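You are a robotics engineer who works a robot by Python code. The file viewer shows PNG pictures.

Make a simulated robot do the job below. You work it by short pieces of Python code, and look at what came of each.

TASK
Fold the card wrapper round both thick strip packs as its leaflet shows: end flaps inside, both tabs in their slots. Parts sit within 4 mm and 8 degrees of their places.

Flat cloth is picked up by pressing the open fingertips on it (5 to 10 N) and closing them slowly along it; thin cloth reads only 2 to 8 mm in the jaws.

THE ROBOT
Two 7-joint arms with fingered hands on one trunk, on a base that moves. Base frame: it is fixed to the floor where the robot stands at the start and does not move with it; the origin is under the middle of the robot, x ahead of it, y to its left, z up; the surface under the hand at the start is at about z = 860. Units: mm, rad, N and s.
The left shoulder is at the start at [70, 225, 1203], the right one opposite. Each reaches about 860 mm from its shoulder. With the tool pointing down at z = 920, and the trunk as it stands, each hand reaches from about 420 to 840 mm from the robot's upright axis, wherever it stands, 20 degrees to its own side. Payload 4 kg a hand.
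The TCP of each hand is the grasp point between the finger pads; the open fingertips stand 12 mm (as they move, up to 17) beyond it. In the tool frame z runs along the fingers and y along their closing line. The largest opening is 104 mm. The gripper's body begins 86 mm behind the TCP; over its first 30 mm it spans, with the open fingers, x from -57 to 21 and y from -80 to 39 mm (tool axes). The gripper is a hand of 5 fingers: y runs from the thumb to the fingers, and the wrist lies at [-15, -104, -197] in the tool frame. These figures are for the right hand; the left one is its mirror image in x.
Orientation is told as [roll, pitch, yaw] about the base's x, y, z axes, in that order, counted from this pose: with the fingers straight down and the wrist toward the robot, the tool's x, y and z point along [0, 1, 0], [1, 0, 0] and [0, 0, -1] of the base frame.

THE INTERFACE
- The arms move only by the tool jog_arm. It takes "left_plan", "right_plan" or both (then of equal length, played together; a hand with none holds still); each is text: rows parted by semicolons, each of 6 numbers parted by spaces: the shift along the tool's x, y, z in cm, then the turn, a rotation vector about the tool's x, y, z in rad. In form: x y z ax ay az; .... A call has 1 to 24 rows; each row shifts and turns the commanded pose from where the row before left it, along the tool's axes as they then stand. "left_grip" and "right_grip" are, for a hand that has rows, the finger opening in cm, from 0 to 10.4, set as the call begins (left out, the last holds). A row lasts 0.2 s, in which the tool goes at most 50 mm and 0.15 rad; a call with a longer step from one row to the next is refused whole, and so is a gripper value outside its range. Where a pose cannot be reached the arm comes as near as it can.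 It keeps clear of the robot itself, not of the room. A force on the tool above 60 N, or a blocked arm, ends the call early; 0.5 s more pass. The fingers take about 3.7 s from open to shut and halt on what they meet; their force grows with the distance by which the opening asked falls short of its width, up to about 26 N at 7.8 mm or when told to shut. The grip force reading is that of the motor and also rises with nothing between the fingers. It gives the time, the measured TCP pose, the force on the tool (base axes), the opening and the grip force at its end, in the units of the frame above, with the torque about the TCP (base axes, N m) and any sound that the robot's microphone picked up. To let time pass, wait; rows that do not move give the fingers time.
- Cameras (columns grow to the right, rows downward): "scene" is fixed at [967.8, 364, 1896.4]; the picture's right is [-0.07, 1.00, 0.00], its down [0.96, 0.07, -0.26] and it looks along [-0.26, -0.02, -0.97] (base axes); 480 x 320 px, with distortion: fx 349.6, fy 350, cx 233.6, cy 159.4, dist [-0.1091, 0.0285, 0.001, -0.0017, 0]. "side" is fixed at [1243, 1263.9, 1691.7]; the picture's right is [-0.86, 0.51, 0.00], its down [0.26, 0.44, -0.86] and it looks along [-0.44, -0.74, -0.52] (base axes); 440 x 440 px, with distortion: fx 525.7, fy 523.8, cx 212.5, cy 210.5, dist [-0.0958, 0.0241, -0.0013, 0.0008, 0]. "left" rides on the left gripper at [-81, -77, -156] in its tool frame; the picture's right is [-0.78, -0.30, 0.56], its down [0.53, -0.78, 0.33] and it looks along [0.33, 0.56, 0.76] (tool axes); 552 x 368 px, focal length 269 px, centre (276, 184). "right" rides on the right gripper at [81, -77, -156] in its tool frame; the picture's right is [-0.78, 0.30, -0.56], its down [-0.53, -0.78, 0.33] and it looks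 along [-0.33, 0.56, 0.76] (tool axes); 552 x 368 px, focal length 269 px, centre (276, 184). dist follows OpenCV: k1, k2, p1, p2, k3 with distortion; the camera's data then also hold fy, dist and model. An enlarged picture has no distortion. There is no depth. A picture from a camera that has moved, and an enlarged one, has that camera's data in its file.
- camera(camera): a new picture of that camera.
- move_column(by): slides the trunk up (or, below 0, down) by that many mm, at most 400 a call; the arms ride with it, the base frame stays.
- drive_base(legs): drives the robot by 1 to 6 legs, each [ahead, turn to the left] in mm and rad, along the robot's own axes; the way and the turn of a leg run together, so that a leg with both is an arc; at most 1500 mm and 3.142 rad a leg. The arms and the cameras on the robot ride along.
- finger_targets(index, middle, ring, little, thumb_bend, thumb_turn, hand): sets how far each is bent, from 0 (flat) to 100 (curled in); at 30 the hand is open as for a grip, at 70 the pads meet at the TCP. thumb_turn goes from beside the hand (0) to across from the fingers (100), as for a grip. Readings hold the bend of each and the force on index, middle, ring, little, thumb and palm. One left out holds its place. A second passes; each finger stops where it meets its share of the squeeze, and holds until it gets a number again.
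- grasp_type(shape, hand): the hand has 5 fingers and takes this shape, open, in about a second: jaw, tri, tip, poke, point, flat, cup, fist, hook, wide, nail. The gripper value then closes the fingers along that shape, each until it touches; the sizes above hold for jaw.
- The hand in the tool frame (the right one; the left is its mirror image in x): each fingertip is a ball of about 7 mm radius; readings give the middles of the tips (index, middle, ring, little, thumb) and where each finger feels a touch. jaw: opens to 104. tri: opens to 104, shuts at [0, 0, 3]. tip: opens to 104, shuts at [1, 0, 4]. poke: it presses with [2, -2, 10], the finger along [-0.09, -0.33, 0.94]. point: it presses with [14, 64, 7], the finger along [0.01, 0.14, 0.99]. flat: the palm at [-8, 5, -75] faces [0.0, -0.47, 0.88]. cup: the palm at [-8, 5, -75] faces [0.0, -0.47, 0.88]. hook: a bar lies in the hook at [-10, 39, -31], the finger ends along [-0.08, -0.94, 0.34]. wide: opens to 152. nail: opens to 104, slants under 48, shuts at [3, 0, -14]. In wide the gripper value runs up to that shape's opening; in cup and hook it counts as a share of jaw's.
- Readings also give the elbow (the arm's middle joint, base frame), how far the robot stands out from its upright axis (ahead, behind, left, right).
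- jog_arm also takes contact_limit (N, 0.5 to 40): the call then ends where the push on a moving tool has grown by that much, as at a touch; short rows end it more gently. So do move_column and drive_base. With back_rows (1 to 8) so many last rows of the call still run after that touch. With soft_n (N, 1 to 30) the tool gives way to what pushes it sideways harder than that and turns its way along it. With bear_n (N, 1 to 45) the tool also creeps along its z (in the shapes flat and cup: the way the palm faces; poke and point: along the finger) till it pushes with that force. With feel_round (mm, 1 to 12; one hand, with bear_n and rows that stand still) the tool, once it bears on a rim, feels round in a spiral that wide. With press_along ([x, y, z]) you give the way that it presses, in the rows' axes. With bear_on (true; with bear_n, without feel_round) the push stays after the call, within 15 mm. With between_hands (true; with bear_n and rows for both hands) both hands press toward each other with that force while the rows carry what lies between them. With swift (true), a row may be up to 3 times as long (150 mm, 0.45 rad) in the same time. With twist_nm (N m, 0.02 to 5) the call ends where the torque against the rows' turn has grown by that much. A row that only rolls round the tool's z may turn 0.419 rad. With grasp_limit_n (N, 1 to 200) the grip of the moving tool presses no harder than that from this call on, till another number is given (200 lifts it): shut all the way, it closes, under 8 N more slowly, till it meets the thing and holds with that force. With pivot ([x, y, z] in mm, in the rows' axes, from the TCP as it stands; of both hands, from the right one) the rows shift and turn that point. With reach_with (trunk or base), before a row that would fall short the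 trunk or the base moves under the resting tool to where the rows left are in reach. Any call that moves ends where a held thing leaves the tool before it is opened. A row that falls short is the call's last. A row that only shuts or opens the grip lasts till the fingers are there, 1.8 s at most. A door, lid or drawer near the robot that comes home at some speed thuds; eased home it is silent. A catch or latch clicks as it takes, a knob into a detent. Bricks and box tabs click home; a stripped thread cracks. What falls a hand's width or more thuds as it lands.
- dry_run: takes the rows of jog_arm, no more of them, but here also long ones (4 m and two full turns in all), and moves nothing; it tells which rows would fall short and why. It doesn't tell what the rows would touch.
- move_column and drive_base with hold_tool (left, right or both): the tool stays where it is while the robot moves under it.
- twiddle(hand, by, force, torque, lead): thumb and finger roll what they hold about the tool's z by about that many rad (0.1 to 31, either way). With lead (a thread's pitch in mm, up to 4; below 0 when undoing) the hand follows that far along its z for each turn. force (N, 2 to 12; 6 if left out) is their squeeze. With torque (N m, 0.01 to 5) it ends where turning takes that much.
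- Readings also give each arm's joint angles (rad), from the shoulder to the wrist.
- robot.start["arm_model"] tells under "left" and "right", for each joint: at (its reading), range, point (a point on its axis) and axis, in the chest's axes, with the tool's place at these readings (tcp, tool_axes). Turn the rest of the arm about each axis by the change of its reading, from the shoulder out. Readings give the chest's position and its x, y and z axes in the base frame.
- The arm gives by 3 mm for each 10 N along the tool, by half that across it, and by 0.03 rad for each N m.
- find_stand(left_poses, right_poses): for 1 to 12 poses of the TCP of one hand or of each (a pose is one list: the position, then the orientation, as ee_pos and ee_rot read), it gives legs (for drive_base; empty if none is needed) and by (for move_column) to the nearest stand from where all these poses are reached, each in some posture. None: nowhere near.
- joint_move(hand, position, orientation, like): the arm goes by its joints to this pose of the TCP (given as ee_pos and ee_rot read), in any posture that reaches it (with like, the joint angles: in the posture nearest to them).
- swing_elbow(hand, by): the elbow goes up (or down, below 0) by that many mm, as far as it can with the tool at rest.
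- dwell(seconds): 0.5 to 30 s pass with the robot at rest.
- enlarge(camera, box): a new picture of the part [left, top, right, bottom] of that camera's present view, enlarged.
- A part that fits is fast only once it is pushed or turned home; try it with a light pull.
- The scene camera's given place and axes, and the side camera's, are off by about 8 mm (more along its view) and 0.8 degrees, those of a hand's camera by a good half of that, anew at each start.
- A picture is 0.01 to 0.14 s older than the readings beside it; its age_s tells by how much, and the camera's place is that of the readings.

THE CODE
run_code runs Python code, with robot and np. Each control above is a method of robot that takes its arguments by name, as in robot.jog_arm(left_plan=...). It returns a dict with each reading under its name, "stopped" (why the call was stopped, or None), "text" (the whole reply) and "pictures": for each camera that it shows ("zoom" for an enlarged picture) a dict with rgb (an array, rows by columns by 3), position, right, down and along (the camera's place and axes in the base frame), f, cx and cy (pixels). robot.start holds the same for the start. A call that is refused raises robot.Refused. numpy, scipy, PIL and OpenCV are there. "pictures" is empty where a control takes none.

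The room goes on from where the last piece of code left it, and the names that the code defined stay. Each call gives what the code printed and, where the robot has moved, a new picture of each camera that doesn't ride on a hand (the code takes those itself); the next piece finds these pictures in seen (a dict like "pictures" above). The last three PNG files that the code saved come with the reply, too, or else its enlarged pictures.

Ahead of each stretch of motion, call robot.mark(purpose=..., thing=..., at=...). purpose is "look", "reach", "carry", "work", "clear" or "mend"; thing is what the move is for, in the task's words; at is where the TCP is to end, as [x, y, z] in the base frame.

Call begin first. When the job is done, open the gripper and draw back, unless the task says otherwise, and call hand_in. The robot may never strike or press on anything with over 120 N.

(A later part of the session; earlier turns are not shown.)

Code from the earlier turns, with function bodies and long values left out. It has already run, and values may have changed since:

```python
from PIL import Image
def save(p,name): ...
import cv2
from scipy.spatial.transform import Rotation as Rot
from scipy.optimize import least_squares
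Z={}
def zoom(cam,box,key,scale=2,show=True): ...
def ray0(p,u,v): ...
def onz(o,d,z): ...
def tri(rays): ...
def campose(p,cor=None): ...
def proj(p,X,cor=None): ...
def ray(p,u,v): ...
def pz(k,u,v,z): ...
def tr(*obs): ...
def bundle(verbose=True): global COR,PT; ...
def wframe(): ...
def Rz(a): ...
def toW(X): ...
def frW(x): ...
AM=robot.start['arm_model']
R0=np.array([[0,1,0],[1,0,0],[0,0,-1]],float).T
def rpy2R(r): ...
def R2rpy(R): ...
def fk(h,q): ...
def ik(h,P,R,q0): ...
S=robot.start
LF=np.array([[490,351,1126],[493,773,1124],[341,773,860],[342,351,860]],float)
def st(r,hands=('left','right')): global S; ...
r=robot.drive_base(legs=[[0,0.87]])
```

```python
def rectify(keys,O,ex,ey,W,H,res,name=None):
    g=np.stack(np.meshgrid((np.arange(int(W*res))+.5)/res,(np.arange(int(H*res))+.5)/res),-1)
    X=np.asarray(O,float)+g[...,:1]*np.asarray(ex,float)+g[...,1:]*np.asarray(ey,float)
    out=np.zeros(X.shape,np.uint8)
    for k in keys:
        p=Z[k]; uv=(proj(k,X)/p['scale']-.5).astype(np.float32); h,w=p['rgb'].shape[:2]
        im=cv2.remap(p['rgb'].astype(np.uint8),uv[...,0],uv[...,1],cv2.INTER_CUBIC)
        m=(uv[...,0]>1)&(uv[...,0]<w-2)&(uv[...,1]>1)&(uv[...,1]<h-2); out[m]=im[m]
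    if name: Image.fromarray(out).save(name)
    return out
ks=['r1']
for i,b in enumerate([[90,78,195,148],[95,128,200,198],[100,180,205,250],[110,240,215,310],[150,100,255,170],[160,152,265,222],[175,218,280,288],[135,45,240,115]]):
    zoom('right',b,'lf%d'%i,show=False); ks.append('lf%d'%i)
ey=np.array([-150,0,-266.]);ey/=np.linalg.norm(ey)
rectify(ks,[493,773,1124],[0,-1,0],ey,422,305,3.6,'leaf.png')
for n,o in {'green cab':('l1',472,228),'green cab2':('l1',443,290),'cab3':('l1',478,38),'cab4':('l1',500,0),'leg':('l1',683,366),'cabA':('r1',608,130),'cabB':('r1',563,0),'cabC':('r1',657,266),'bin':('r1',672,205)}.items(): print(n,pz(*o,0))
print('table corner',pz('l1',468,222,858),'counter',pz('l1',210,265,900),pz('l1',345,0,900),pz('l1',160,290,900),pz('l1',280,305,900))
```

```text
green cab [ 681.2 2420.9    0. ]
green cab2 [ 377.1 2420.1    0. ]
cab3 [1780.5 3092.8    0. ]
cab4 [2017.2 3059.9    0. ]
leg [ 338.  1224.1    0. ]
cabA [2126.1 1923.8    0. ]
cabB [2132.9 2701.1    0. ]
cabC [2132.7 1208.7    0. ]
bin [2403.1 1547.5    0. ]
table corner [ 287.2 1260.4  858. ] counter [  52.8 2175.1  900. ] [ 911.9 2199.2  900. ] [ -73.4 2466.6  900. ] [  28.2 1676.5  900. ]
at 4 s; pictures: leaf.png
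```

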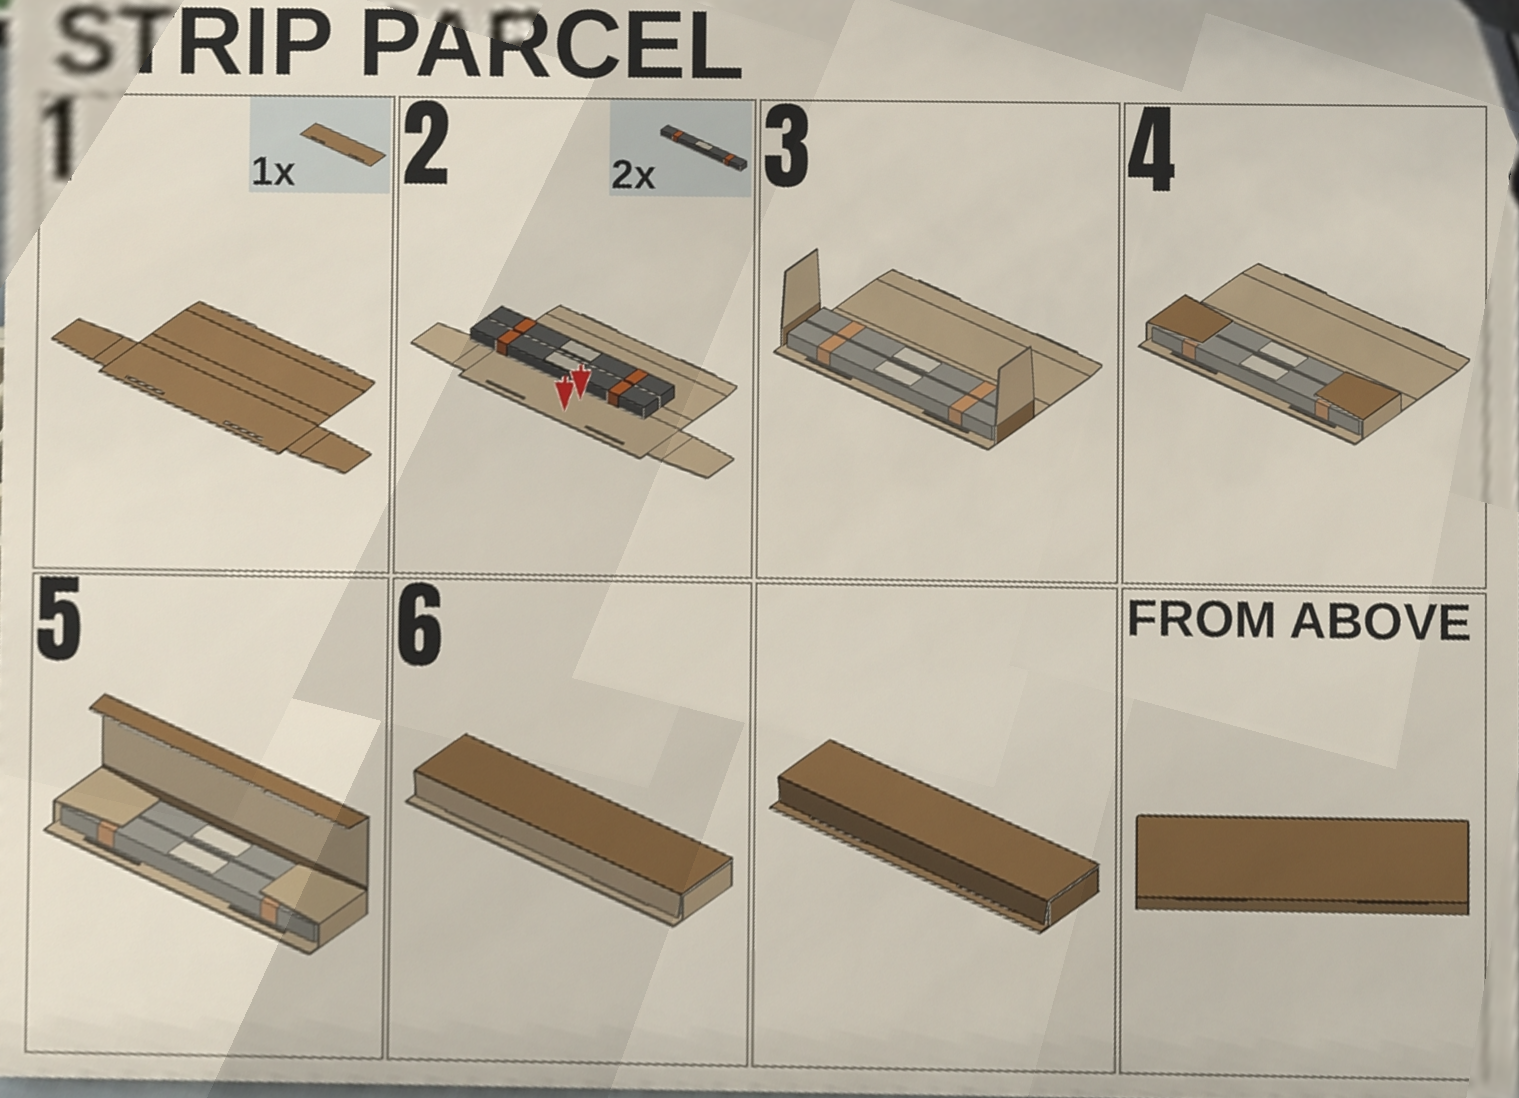

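```python
robot.mark(purpose='reach',thing='strip packs, from the free side of the table',at=[780,238,1255])
r=robot.drive_base(legs=[[0,np.pi/2+0.04-0.87],[1235,0]]); st(r)
zoom('right',[0,0,552,368],'r2'); zoom('left',[0,0,552,368],'l2')
```

```text
t 12.4 stopped: None base [-45.6, 1235.8, 1.609] chest [-45.9, 1237.4, 1280.7]
left pos [-451.1, 1693.5, 1242.2] rot [0.0, 0.002, 1.606] F [0.2, 0.5, -0.3] T [0.0, -0.01, 0.0] w 103.8 gf 0.0 ff [0.1, 0.0, 0.0, 0.0, 0.1, 0.0] q [0.922, 1.154, -0.176, 1.997, 1.246, -1.84, 0.476]
right pos [-37.6, 1800.5, 1253.9] rot [0.001, 0.001, 1.604] F [-0.5, 0.2, 0.3] T [0.0, 0.02, -0.04] w 103.8 gf 0.1 ff [0.1, 0.0, 0.1, 0.1, 0.0, 0.1] q [1.717, 0.346, -1.223, 1.66, -2.03, 1.759, -1.955]
at 12 s; pictures: scene, side, r2.png, l2.png
```

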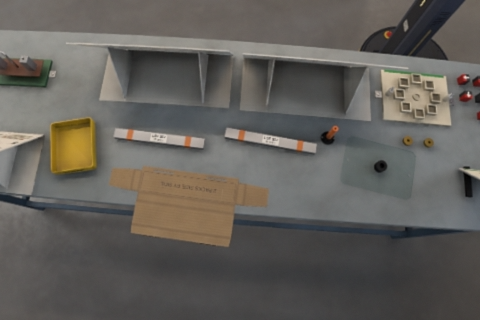

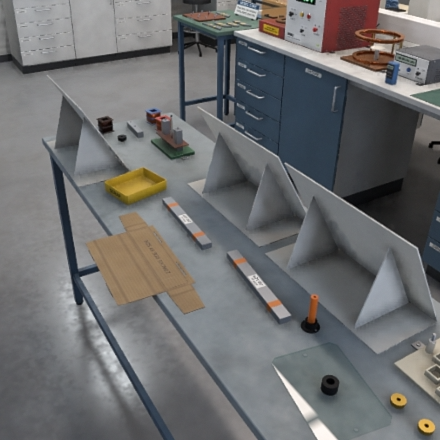

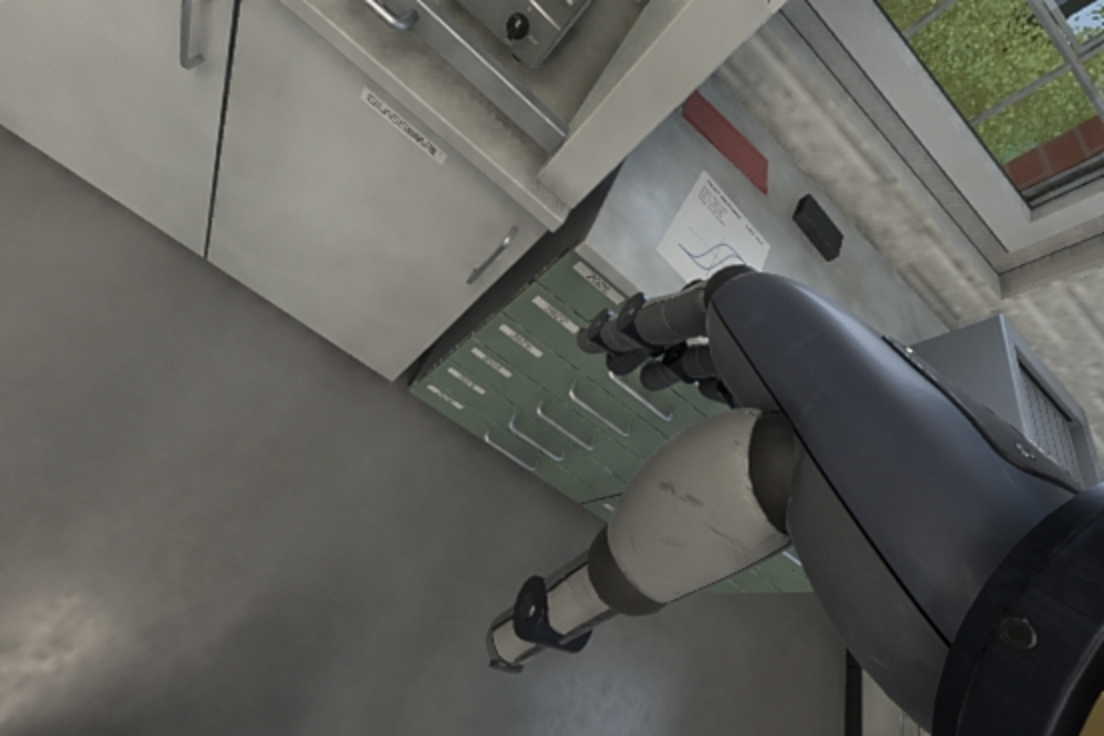

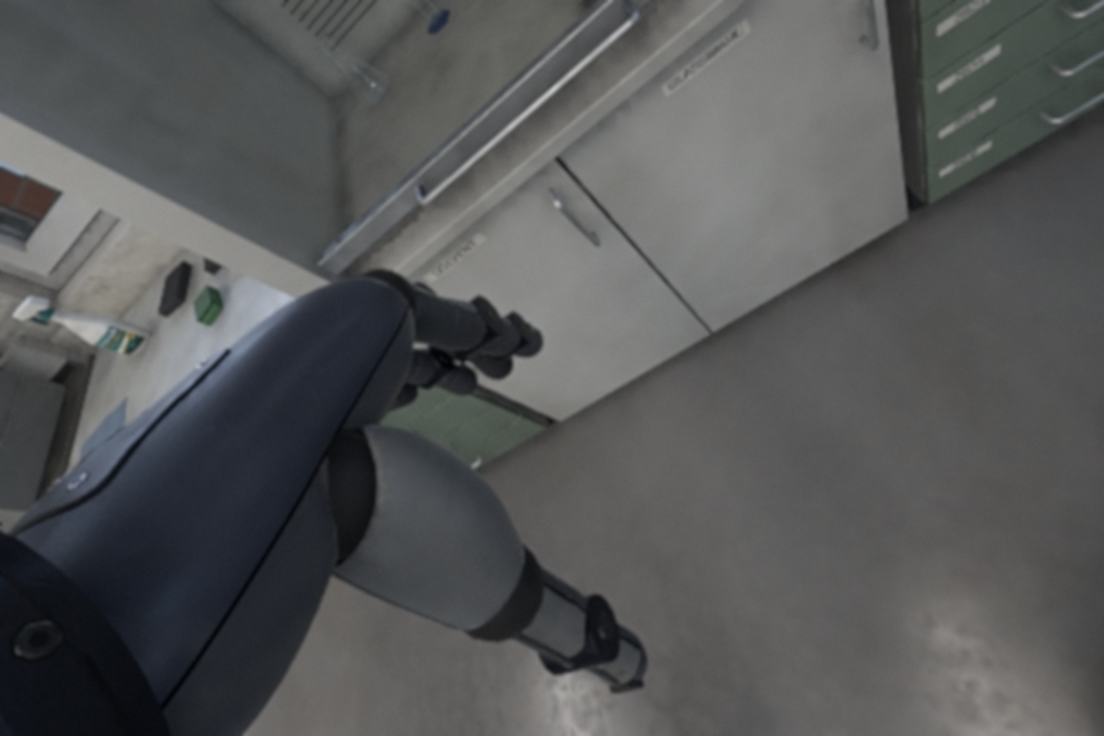

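```python
print(pz('r2',393,381,0),pz('l2',908,218,0),tr(('r2',393,381),('l2',908,218)))
print('label',tr(('r2',366,88),('l2',662,88)),tr(('r2',446,155),('l2',747,20)),'handle',tr(('r2',398,24),('l2',636,17)))
print('green',tr(('r2',410,390),('l2',929,203)),'hood corner',pz('r2',563,221,900),'counter',tr(('r2',580,245),('l1',210,265)))
def simlegs(p,legs,n=20):
    x,y,h=p; out=[]
    for L,a in legs:
        for i in range(n):
            x+=L/n*np.cos(h+a/n/2); y+=L/n*np.sin(h+a/n/2); h+=a/n; out.append((x,y,h))
    return np.array(out)
legs=[[385*1.609,-1.609],[600,0],[385*np.pi/2,-np.pi/2],[1062,0],[0,-np.pi/2-0.0675]]
path=simlegs([-45.9,1237,1.609],legs)
print(path[19::20])
for nm,(a,b) in {'lhand':(545,450),'lelbow':(190,603),'rhand':(638,0)}.items():
    P=np.stack([path[:,0]+a*np.cos(path[:,2])-b*np.sin(path[:,2]),path[:,1]+a*np.sin(path[:,2])+b*np.cos(path[:,2])],1)
    print(nm,'max y',P[P[:,1].argmax()],'max y at x<150',P[P[:,0]<150][:,1].max(),'max x',P[P[:,0].argmax()])
for c in [(287,1260),(868,1255)]: print(np.hypot(*(path[:,:2]-c).T).min())
```

```text
[  22.9 2401.     0. ] [  46.5 2406.9    0. ] (array([  11.4, 2342.2,  118. ]), [np.float64(1.552233232792714), np.float64(1.5522332327929043)])
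label (array([-308.6, 2355. ,  825.3]), [np.float64(1.161902070284281), np.float64(1.1619020702843208)]) (array([-171.4, 2342.8,  834.5]), [np.float64(1.6426125943631564), np.float64(1.6426125943632115)]) handle (array([-296. , 2336.6,  954.4]), [np.float64(1.3560804603937575), np.float64(1.3560804603938312)])
green (array([  59.5, 2344.2,  124. ]), [np.float64(1.3756881405214931), np.float64(1.3756881405208419)]) hood corner [  12.2 2323.6  900. ] counter (array([  62.2, 2365.3,  846.4]), [np.float64(6.70237455823547), np.float64(6.7023745582356185)])
[[ 338.9 1636.8    0. ]
 [ 938.9 1636.8    0. ]
 [1324.  1251.7   -1.6]
 [1324.   189.7   -1.6]
 [1324.   189.7   -3.2]]
lhand max y [ 353.9 2248.8] max y at x<150 2223.4933502747554 max x [1935.7 1223.4]
lelbow max y [ 368.2 2257.5] max y at x<150 2235.3276921231995 max x [1944.6 1218.6]
rhand max y [ 325.4 1996.8] max y at x<150 1971.9800769797255 max x [1684.1 1246.7]
332.5618743362313
381.968855061295
at 12 s; pictures: none, as the robot has not moved
```

```python
legs=[[385*1.609,-1.609],[612,0],[385*np.pi/2,-np.pi/2],[1075,0],[0,-np.pi/2-0.0675]]
r=robot.drive_base(legs=legs); st(r)
zoom('right',[0,0,552,368],'r3'); zoom('left',[0,0,552,368],'l3')
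```

```text
t 31.7 stopped: stopped in leg 4: the robot was blocked (the scanner: something stands in the base's way); the commanded pose is now the measured one base [1362.8, 498.4, -1.55] chest [1363.6, 497.6, 1281.2]
left pos [1762.3, 36.5, 1243.5] rot [0.001, 0.001, -1.549] F [0.2, 0.7, -0.2] T [0.0, 0.03, 0.01] w 103.6 gf 0.1 ff [0.0, 0.0, 0.0, 0.0, 0.0, 0.0] q [0.922, 1.154, -0.176, 1.997, 1.246, -1.838, 0.476]
right pos [1347.7, -63.5, 1255.6] rot [0.0, -0.001, -1.549] F [-0.8, -0.3, -1.3] T [0.01, 0.02, -0.03] w 103.8 gf 0.1 ff [0.0, 0.0, 0.0, 0.0, 0.1, 0.0] q [1.719, 0.346, -1.223, 1.66, -2.028, 1.758, -1.953]
   stops so far 1
   stopped in leg 4 the robot was blocked (the scanner: something stands in the base's way); the commanded pose is now the measured one
at 32 s; pictures: scene, side, r3.png, l3.png
```

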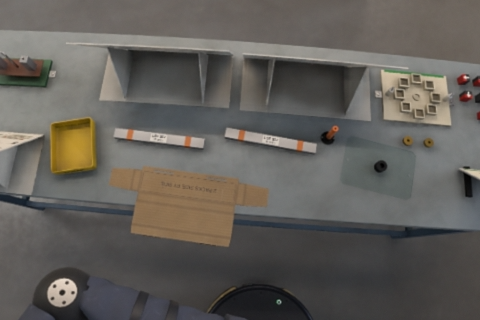

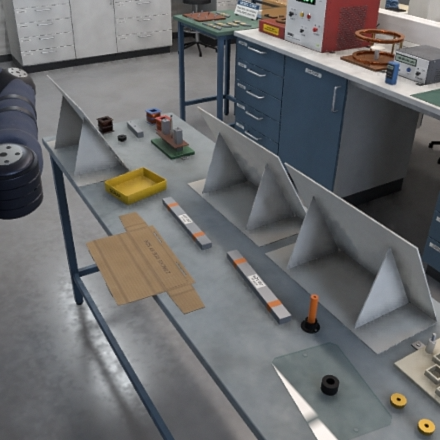

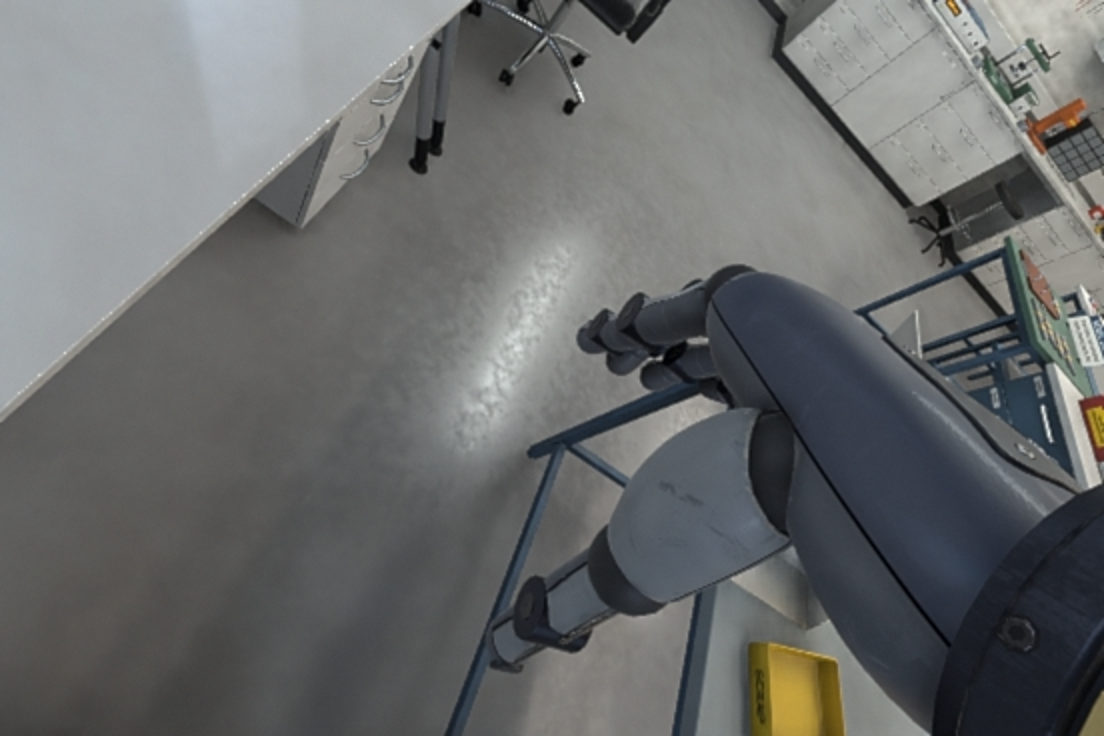

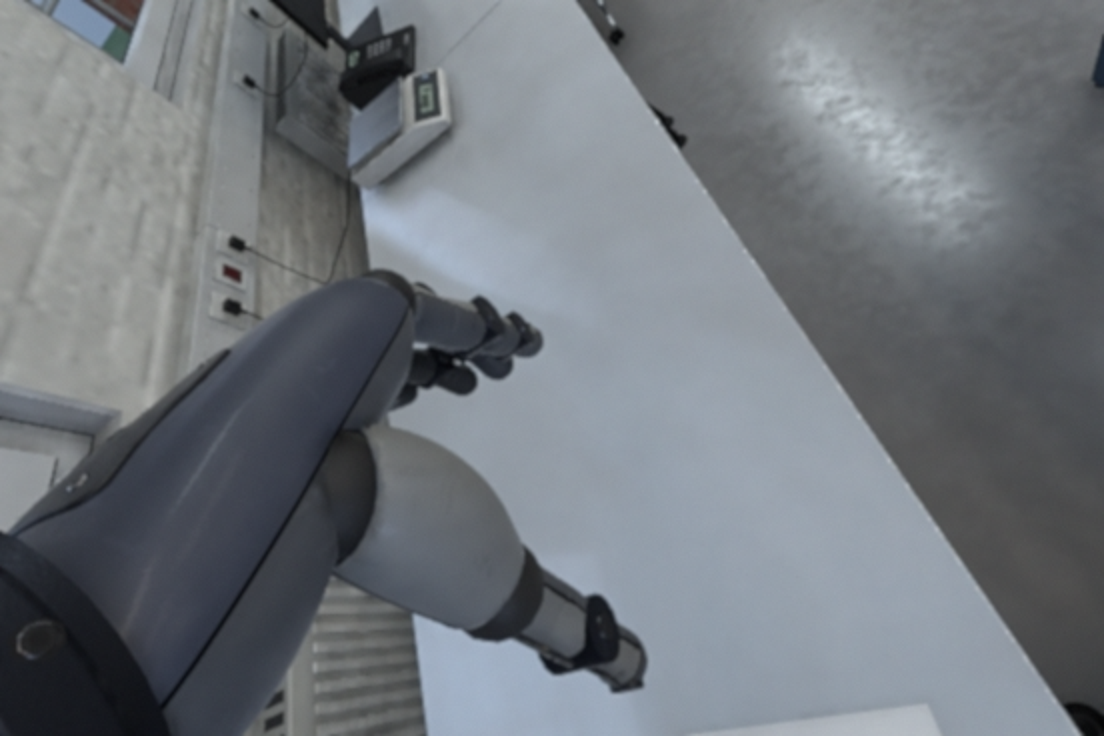

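```python
print(r['text'][:600])
def plane(k,a,b):
    o,d1=ray(k,*a);_,d2=ray(k,*b);n=np.cross(d1,d2);n/=np.linalg.norm(n);return n,n@o
pl=[plane('rAll',(358,130),(424,0)),plane('lA',(248,195),(105,0))]
for z in [100,400,700]:
    print('leg',np.linalg.solve(np.array([pl[0][0],pl[1][0],[0,0,1]]),[pl[0][1],pl[1][1],z]))
pl=[plane('r3',(0,412),(465,5)),plane('l3',(580,5),(1082,735)),plane('rAll',(535,5),(825,280))]
for y in [300,0,-600]:
    print('edge',np.linalg.lstsq(np.array([p[0] for p in pl]+[[0,1,0]]),np.array([p[1] for p in pl]+[y]),rcond=None)[0])
print('foot',pz('l3',1085,725,0))
Image.fromarray(Z['lAll']['rgb'].astype(np.uint8)).resize((1104,736),Image.BICUBIC).save('lAll.png')
zoom('scene',[0,0,480,320],'sAll2')
```

```text
t: 31.7
left_ee_pos: [1762.3, 36.5, 1243.5]
left_ee_rot: [0.001, 0.001, -1.549]
left_wrist_force: [0.2, 0.7, -0.2]
left_ft_torque: [0.0, 0.03, 0.01]
left_grip_width: 103.6
left_grasp_force: 0.1
left_shape: jaw
left_bend: [30.0, 30.0, 30.0, 30.0, 30.0, 97.0]
left_finger forces: [0.0, 0.0, 0.0, 0.0, 0.0, 0.0]
left_fingertips: [[-5.7, 57.3, 2.5], [11.2, 58.9, 3.9], [27.6, 59.8, 0.1], [42.9, 56.8, -19.3], [-0.3, -59.2, 2.3]]
left_joint angles: [0.922, 1.154, -0.176, 1.997, 1.246, -1.838, 0.476]
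left_elbow: [1890.8, 321.6, 1211.5]
right_ee_pos: [1347.7, -63.5, 1255.6]
right_ee_rot: [0.0, -0.001, -1
leg [1654.   338.2  100. ]
leg [1762.6  342.7  400. ]
leg [1871.3  347.2  700. ]
edge [1656.1  300.   727.7]
edge [1650.8   -0.   731.6]
edge [1640.2 -600.   739.5]
foot [1608.5  345.4    0. ]
at 32 s; pictures: lAll.png, sAll2.png
```

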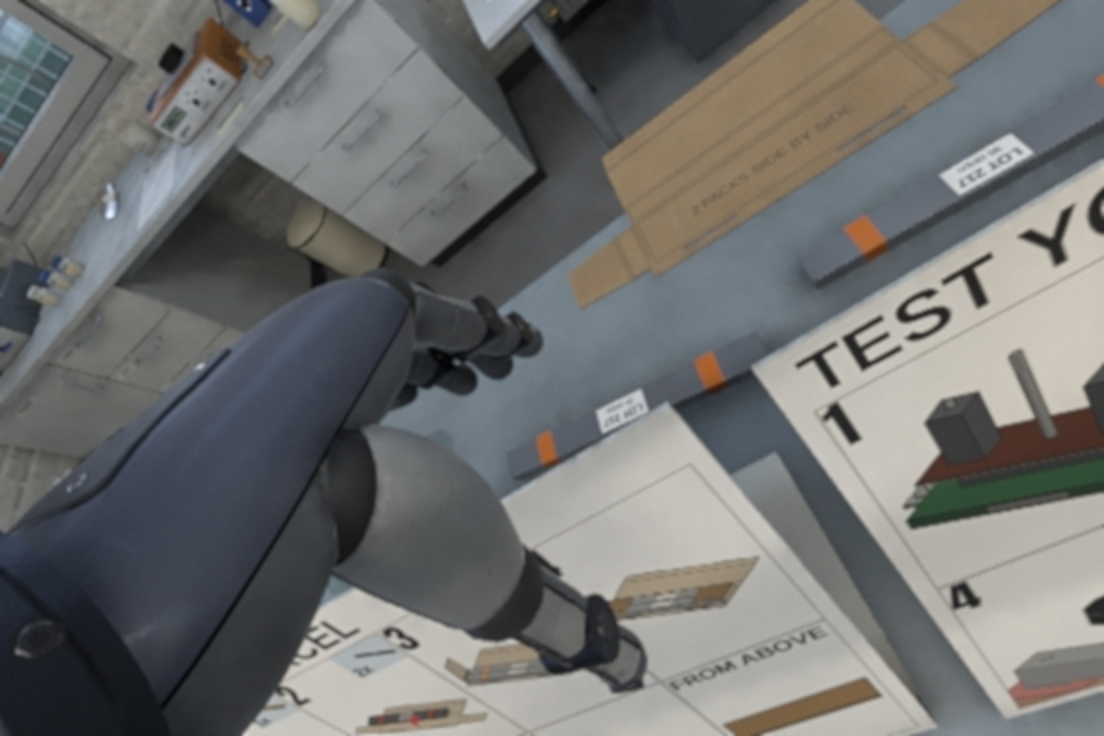

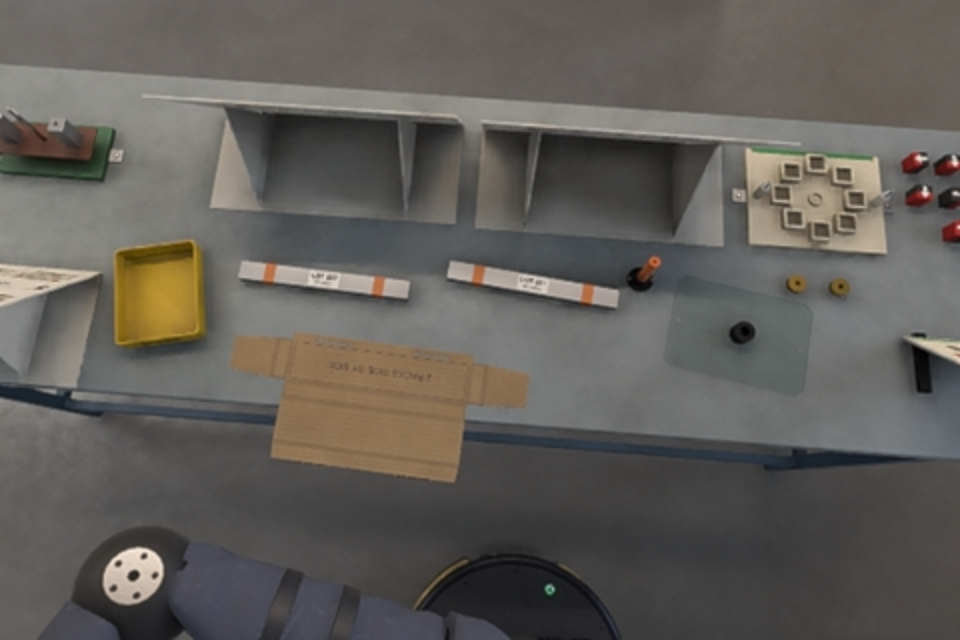

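```python
p0=[1363.4,497.8,-1.55]
def f(x): return simlegs(p0,[[0,-0.68],[x[0],x[1]]])[-1][:2]-[1318,175]
x=least_squares(f,[340,1.0]).x
legs=[[0,-0.68],[x[0],x[1]]]; hend=simlegs(p0,legs)[-1][2]; legs.append([0,-np.pi-0.0675-hend])
path=simlegs(p0,legs); print(legs,np.hypot(*(path[20:40,:2]-[1612,343]).T))
legs=[[float(a),float(b)] for a,b in legs]
r=robot.drive_base(legs=legs); st(r)
zoom('right',[0,0,552,368],'r4'); zoom('left',[0,0,552,368],'l4');zoom('scene',[0,0,480,320],'s4')
```

```text
[[0, -0.68], [np.float64(341.0748167424122), np.float64(1.0389516251911661)], [0, np.float64(-2.0180442787809594)]] [294.6 296.5 298.5 300.6 302.7 304.9 307.1 309.4 311.8 314.2 316.6 319.1 321.5 324.  326.5 328.9 331.4 333.8 336.2 338.6]
t 36.9 stopped: stopped in leg 1: the robot was blocked (the scanner: something stands in the base's way); the commanded pose is now the measured one base [1361.6, 498.1, -1.845] chest [1363.6, 497.7, 1281.2]
left pos [1610.8, -59.2, 1243.7] rot [0.001, 0.0, -1.843] F [-0.3, -0.7, -0.3] T [-0.04, -0.03, -0.01] w 103.6 gf 0.1 ff [0.1, 0.0, 0.0, 0.0, 0.1, 0.1] q [0.922, 1.154, -0.176, 1.997, 1.246, -1.838, 0.476]
right pos [1186.1, -35.0, 1255.3] rot [0.0, -0.001, -1.845] F [-0.2, -0.3, 0.3] T [0.02, -0.03, -0.03] w 103.8 gf 0.0 ff [0.1, 0.0, 0.0, 0.1, 0.0, 0.0] q [1.719, 0.346, -1.223, 1.66, -2.028, 1.758, -1.953]
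   stops so far 2
   stopped in leg 1 the robot was blocked (the scanner: something stands in the base's way); the commanded pose is now the measured one
at 37 s; pictures: scene, side, r4.png, l4.png, s4.png
```

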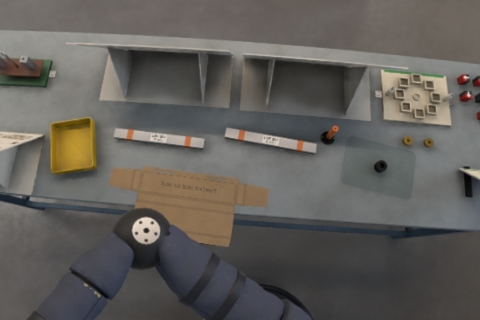

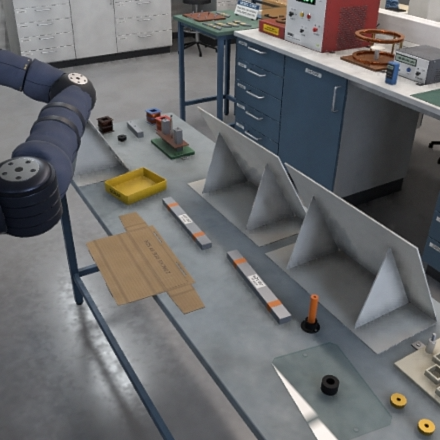

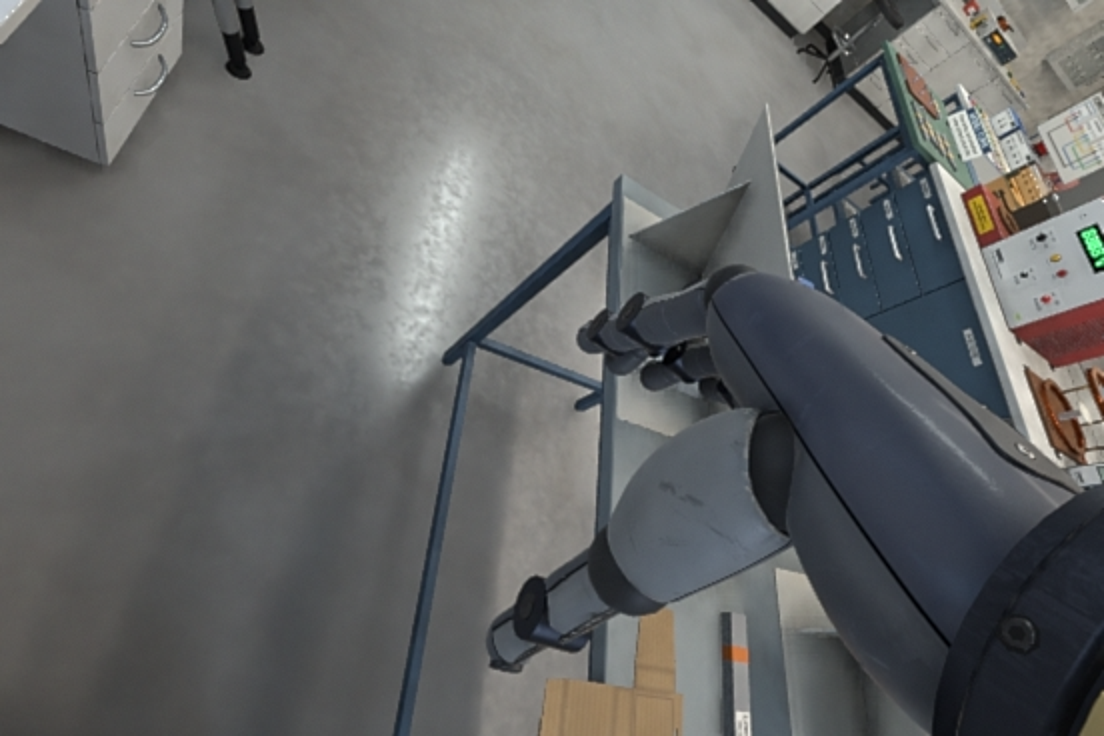

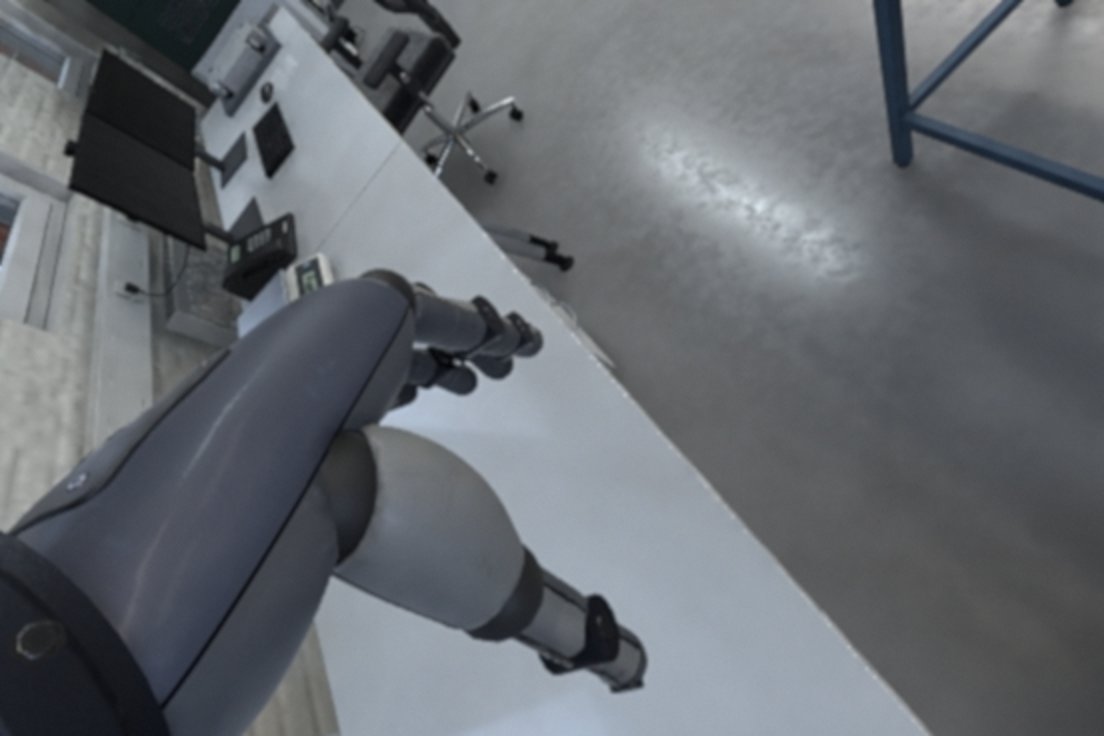

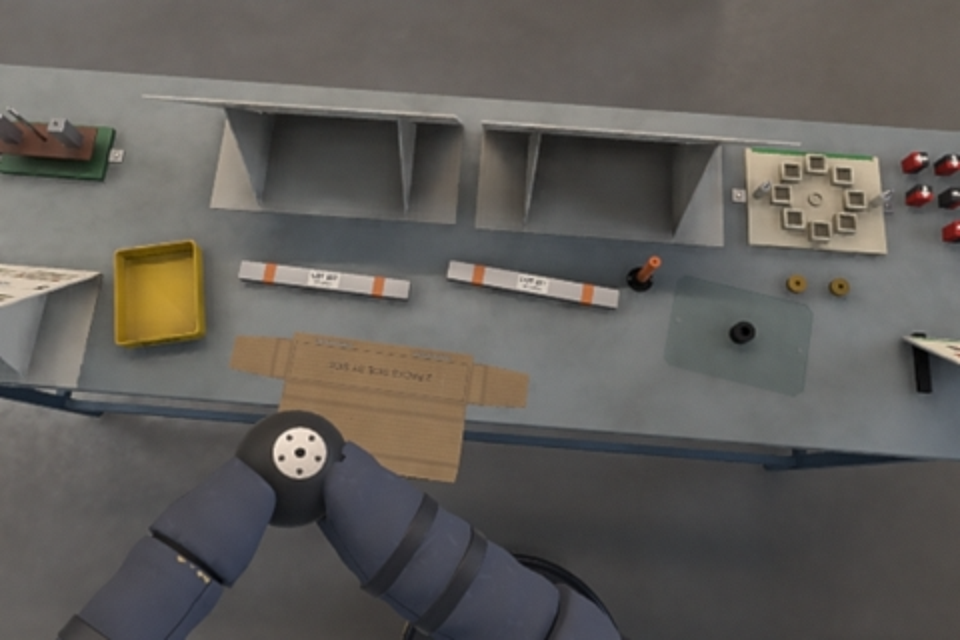

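```python
p0=[1363.4,497.8,-1.845]
pre=[[-110,0],[0,-0.42]]
def f(x): return simlegs(p0,pre+[[x[0],x[1]]])[-1][:2]-[1305,176]
x=least_squares(f,[440,1.0]).x
legs=pre+[[x[0],x[1]]]; hend=simlegs(p0,legs)[-1][2]; legs.append([0,-np.pi-0.0675-hend])
path=simlegs(p0,legs); d=np.hypot(*(path[40:60,:2]-[1612,343]).T); print(legs,d)
legs=[[float(a),float(b)] for a,b in legs]
assert d.min()>322
robot.mark(purpose='mend',thing='way round the desk foot to the strip packs',at=[745,240,1255])
r=robot.drive_base(legs=legs); st(r)
zoom('right',[0,0,552,368],'r4'); zoom('left',[0,0,552,368],'l4');zoom('scene',[0,0,480,320],'s4')
```

```text
[[-110, 0], [0, -0.42], [np.float64(454.6839470978287), np.float64(0.9817251497595382)], [0, np.float64(-1.9258178033493338)]] [336.5 333.1 330.  327.4 325.3 323.6 322.4 321.7 321.5 321.7 322.5 323.7 325.4 327.6 330.2 333.3 336.8 340.7 344.9 349.5]
Traceback (most recent call last):
  File "code23", line 8, in <module>
    assert d.min()>322
           ^^^^^^^^^^^
AssertionError
at 37 s; pictures: none, as the robot has not moved
```

```python
pre=[[-110,0],[0,-0.55]]
def f(x): return simlegs(p0,pre+[[x[0],x[1]]])[-1][:2]-[1300,176]
x=least_squares(f,[440,1.0]).x
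legs=pre+[[x[0],x[1]]]; hend=simlegs(p0,legs)[-1][2]; legs.append([0,-np.pi-0.0675-hend])
path=simlegs(p0,legs); d=np.hypot(*(path[40:60,:2]-[1612,343]).T); print(legs,d)
legs=[[float(a),float(b)] for a,b in legs]
assert d.min()>328
robot.mark(purpose='mend',thing='way round the desk foot to the strip packs',at=[740,240,1255])
r=robot.drive_base(legs=legs); st(r)
zoom('right',[0,0,552,368],'r4'); zoom('left',[0,0,552,368],'l4');zoom('scene',[0,0,480,320],'s4')
```

```text
[[-110, 0], [0, -0.55], [np.float64(465.9935396307963), np.float64(1.2193499425270478)], [0, np.float64(-2.0334425961168408)]] [339.3 338.5 337.8 337.3 337.  336.9 337.  337.2 337.7 338.3 339.2 340.2 341.4 342.7 344.2 345.9 347.7 349.6 351.7 353.9]
t 48.0 stopped: None base [1303.3, 177.2, 3.049] chest [1301.2, 178.1, 1281.5]
left pos [799.2, -167.3, 1243.7] rot [0.001, 0.002, 3.052] F [-0.3, -0.8, -0.1] T [0.03, 0.01, 0.0] w 103.6 gf 0.1 ff [0.0, 0.0, 0.0, 0.0, 0.0, 0.1] q [0.923, 1.154, -0.178, 1.997, 1.246, -1.84, 0.478]
right pos [743.7, 254.8, 1254.6] rot [0.0, 0.0, 3.052] F [1.0, -0.6, 0.2] T [0.01, -0.01, -0.01] w 103.8 gf 0.1 ff [0.1, 0.1, 0.1, 0.1, 0.0, 0.0] q [1.719, 0.346, -1.225, 1.66, -2.028, 1.758, -1.953]
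   stops so far 2
   cut short leg 3
at 48 s; pictures: scene, side, r4.png, l4.png, s4.png
```

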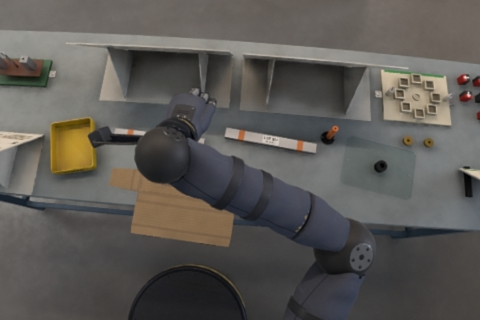

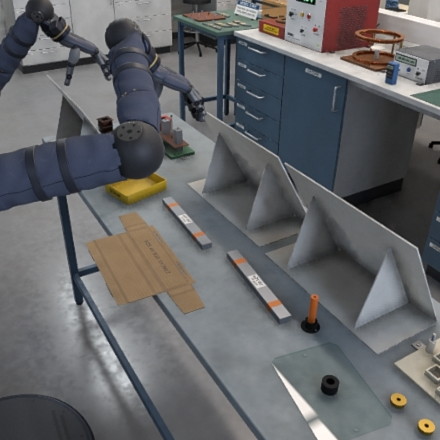

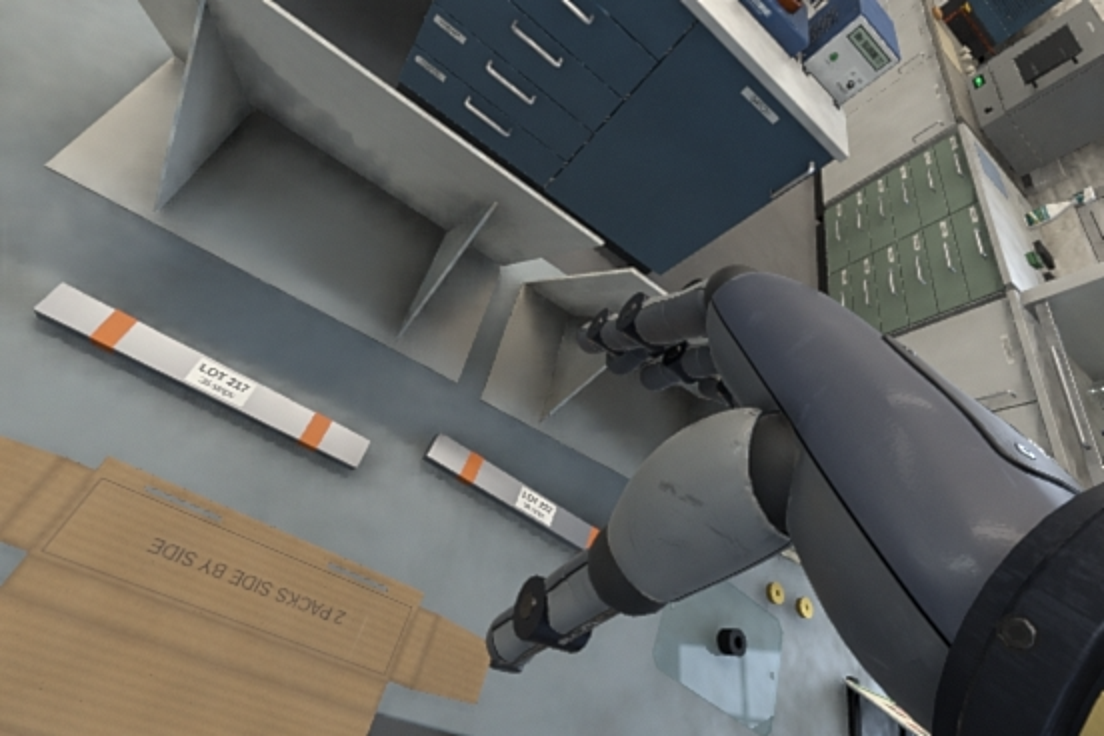

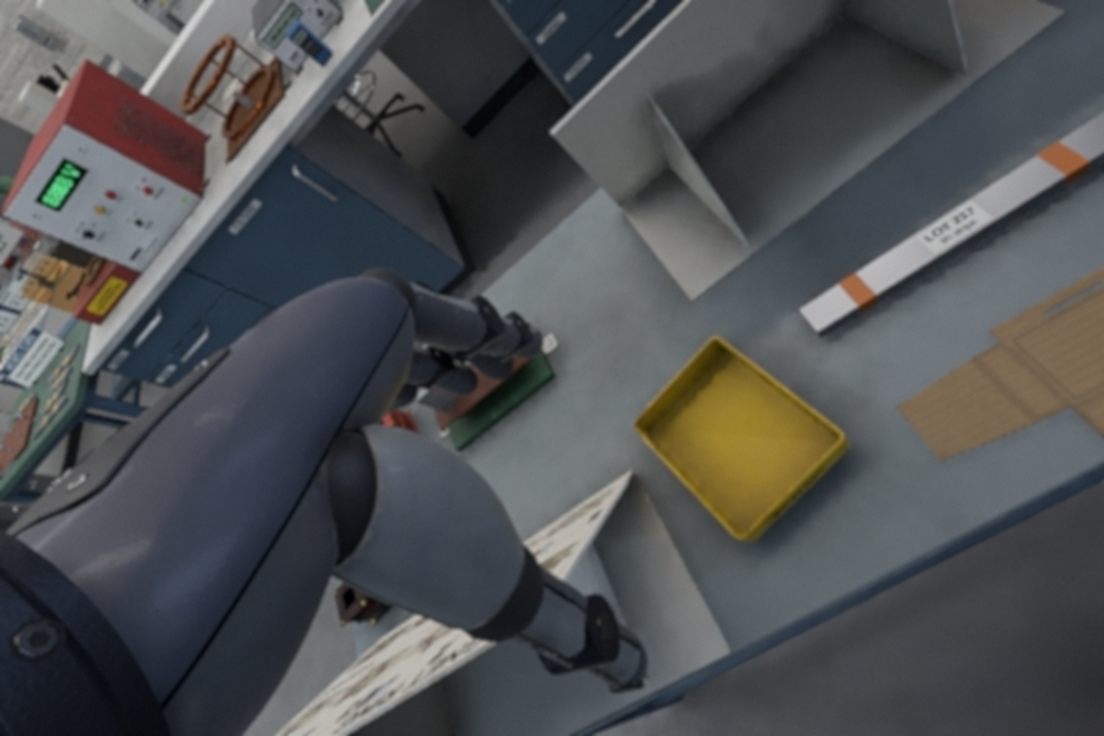

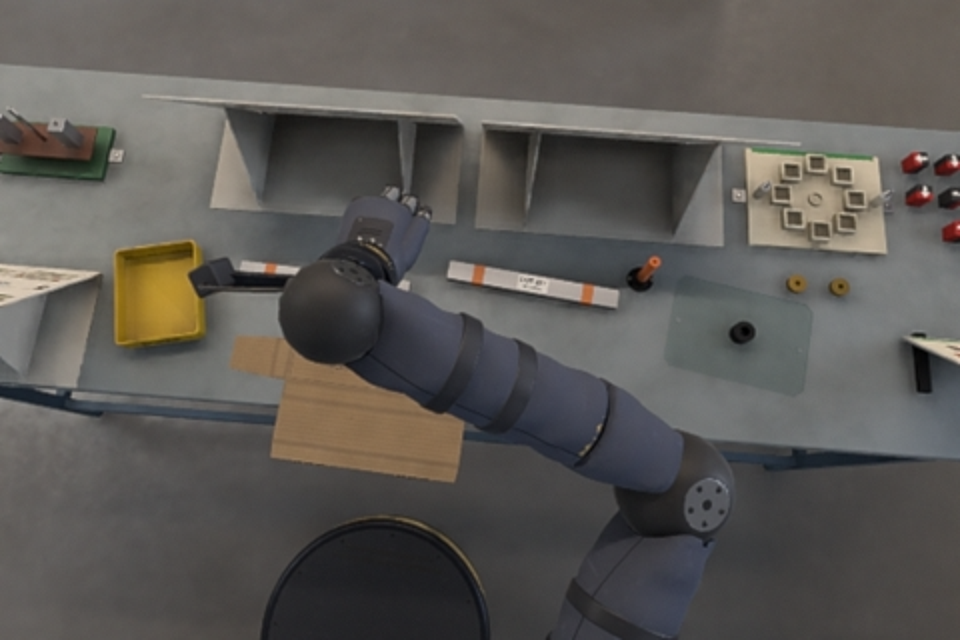

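```python
print([l for l in r['text'].split('\n') if 'cut' in l])
zoom('right',[5,125,200,255],'r4a'); zoom('right',[10,205,255,368],'r4b'); zoom('left',[365,60,552,240],'l4a')
for k,ns in {'r4a':['p1NR','p1FR','p1NL','p1FL','l1NR','l1FR','l1NL','l1FL'],'r4b':['bNR','bNL','rNR','rFR','rNL','rFL','fLF','p2NR','p2FR'],'l4a':['p1NR','p1FR','l1NR','l1FR','l1NL','l1FL','fRN','fRF','bNR','rNR','rFR']}.items():
    print(k,{n:proj(k,PT[n]).round().tolist() for n in ns})
```

```text
['cut short: leg 3']
r4a {'p1NR': [128.0, 91.0], 'p1FR': [46.0, 168.0], 'p1NL': [1007.0, 542.0], 'p1FL': [967.0, 617.0], 'l1NR': [525.0, 306.0], 'l1FR': [476.0, 367.0], 'l1NL': [683.0, 386.0], 'l1FL': [638.0, 447.0]}
r4b {'bNR': [184.0, 107.0], 'bNL': [900.0, 416.0], 'rNR': [168.0, 157.0], 'rFR': [32.0, 321.0], 'rNL': [871.0, 449.0], 'rFL': [809.0, 601.0], 'fLF': [1016.0, 668.0], 'p2NR': [938.0, 54.0], 'p2FR': [909.0, 106.0]}
l4a {'p1NR': [473.0, 397.0], 'p1FR': [511.0, 441.0], 'l1NR': [711.0, 251.0], 'l1FR': [750.0, 285.0], 'l1NL': [825.0, 177.0], 'l1FL': [868.0, 211.0], 'fRN': [671.0, 598.0], 'fRF': [761.0, 708.0], 'bNR': [861.0, 441.0], 'rNR': [909.0, 462.0], 'rFR': [1034.0, 581.0]}
at 48 s; pictures: r4a.png, r4b.png, l4a.png
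```

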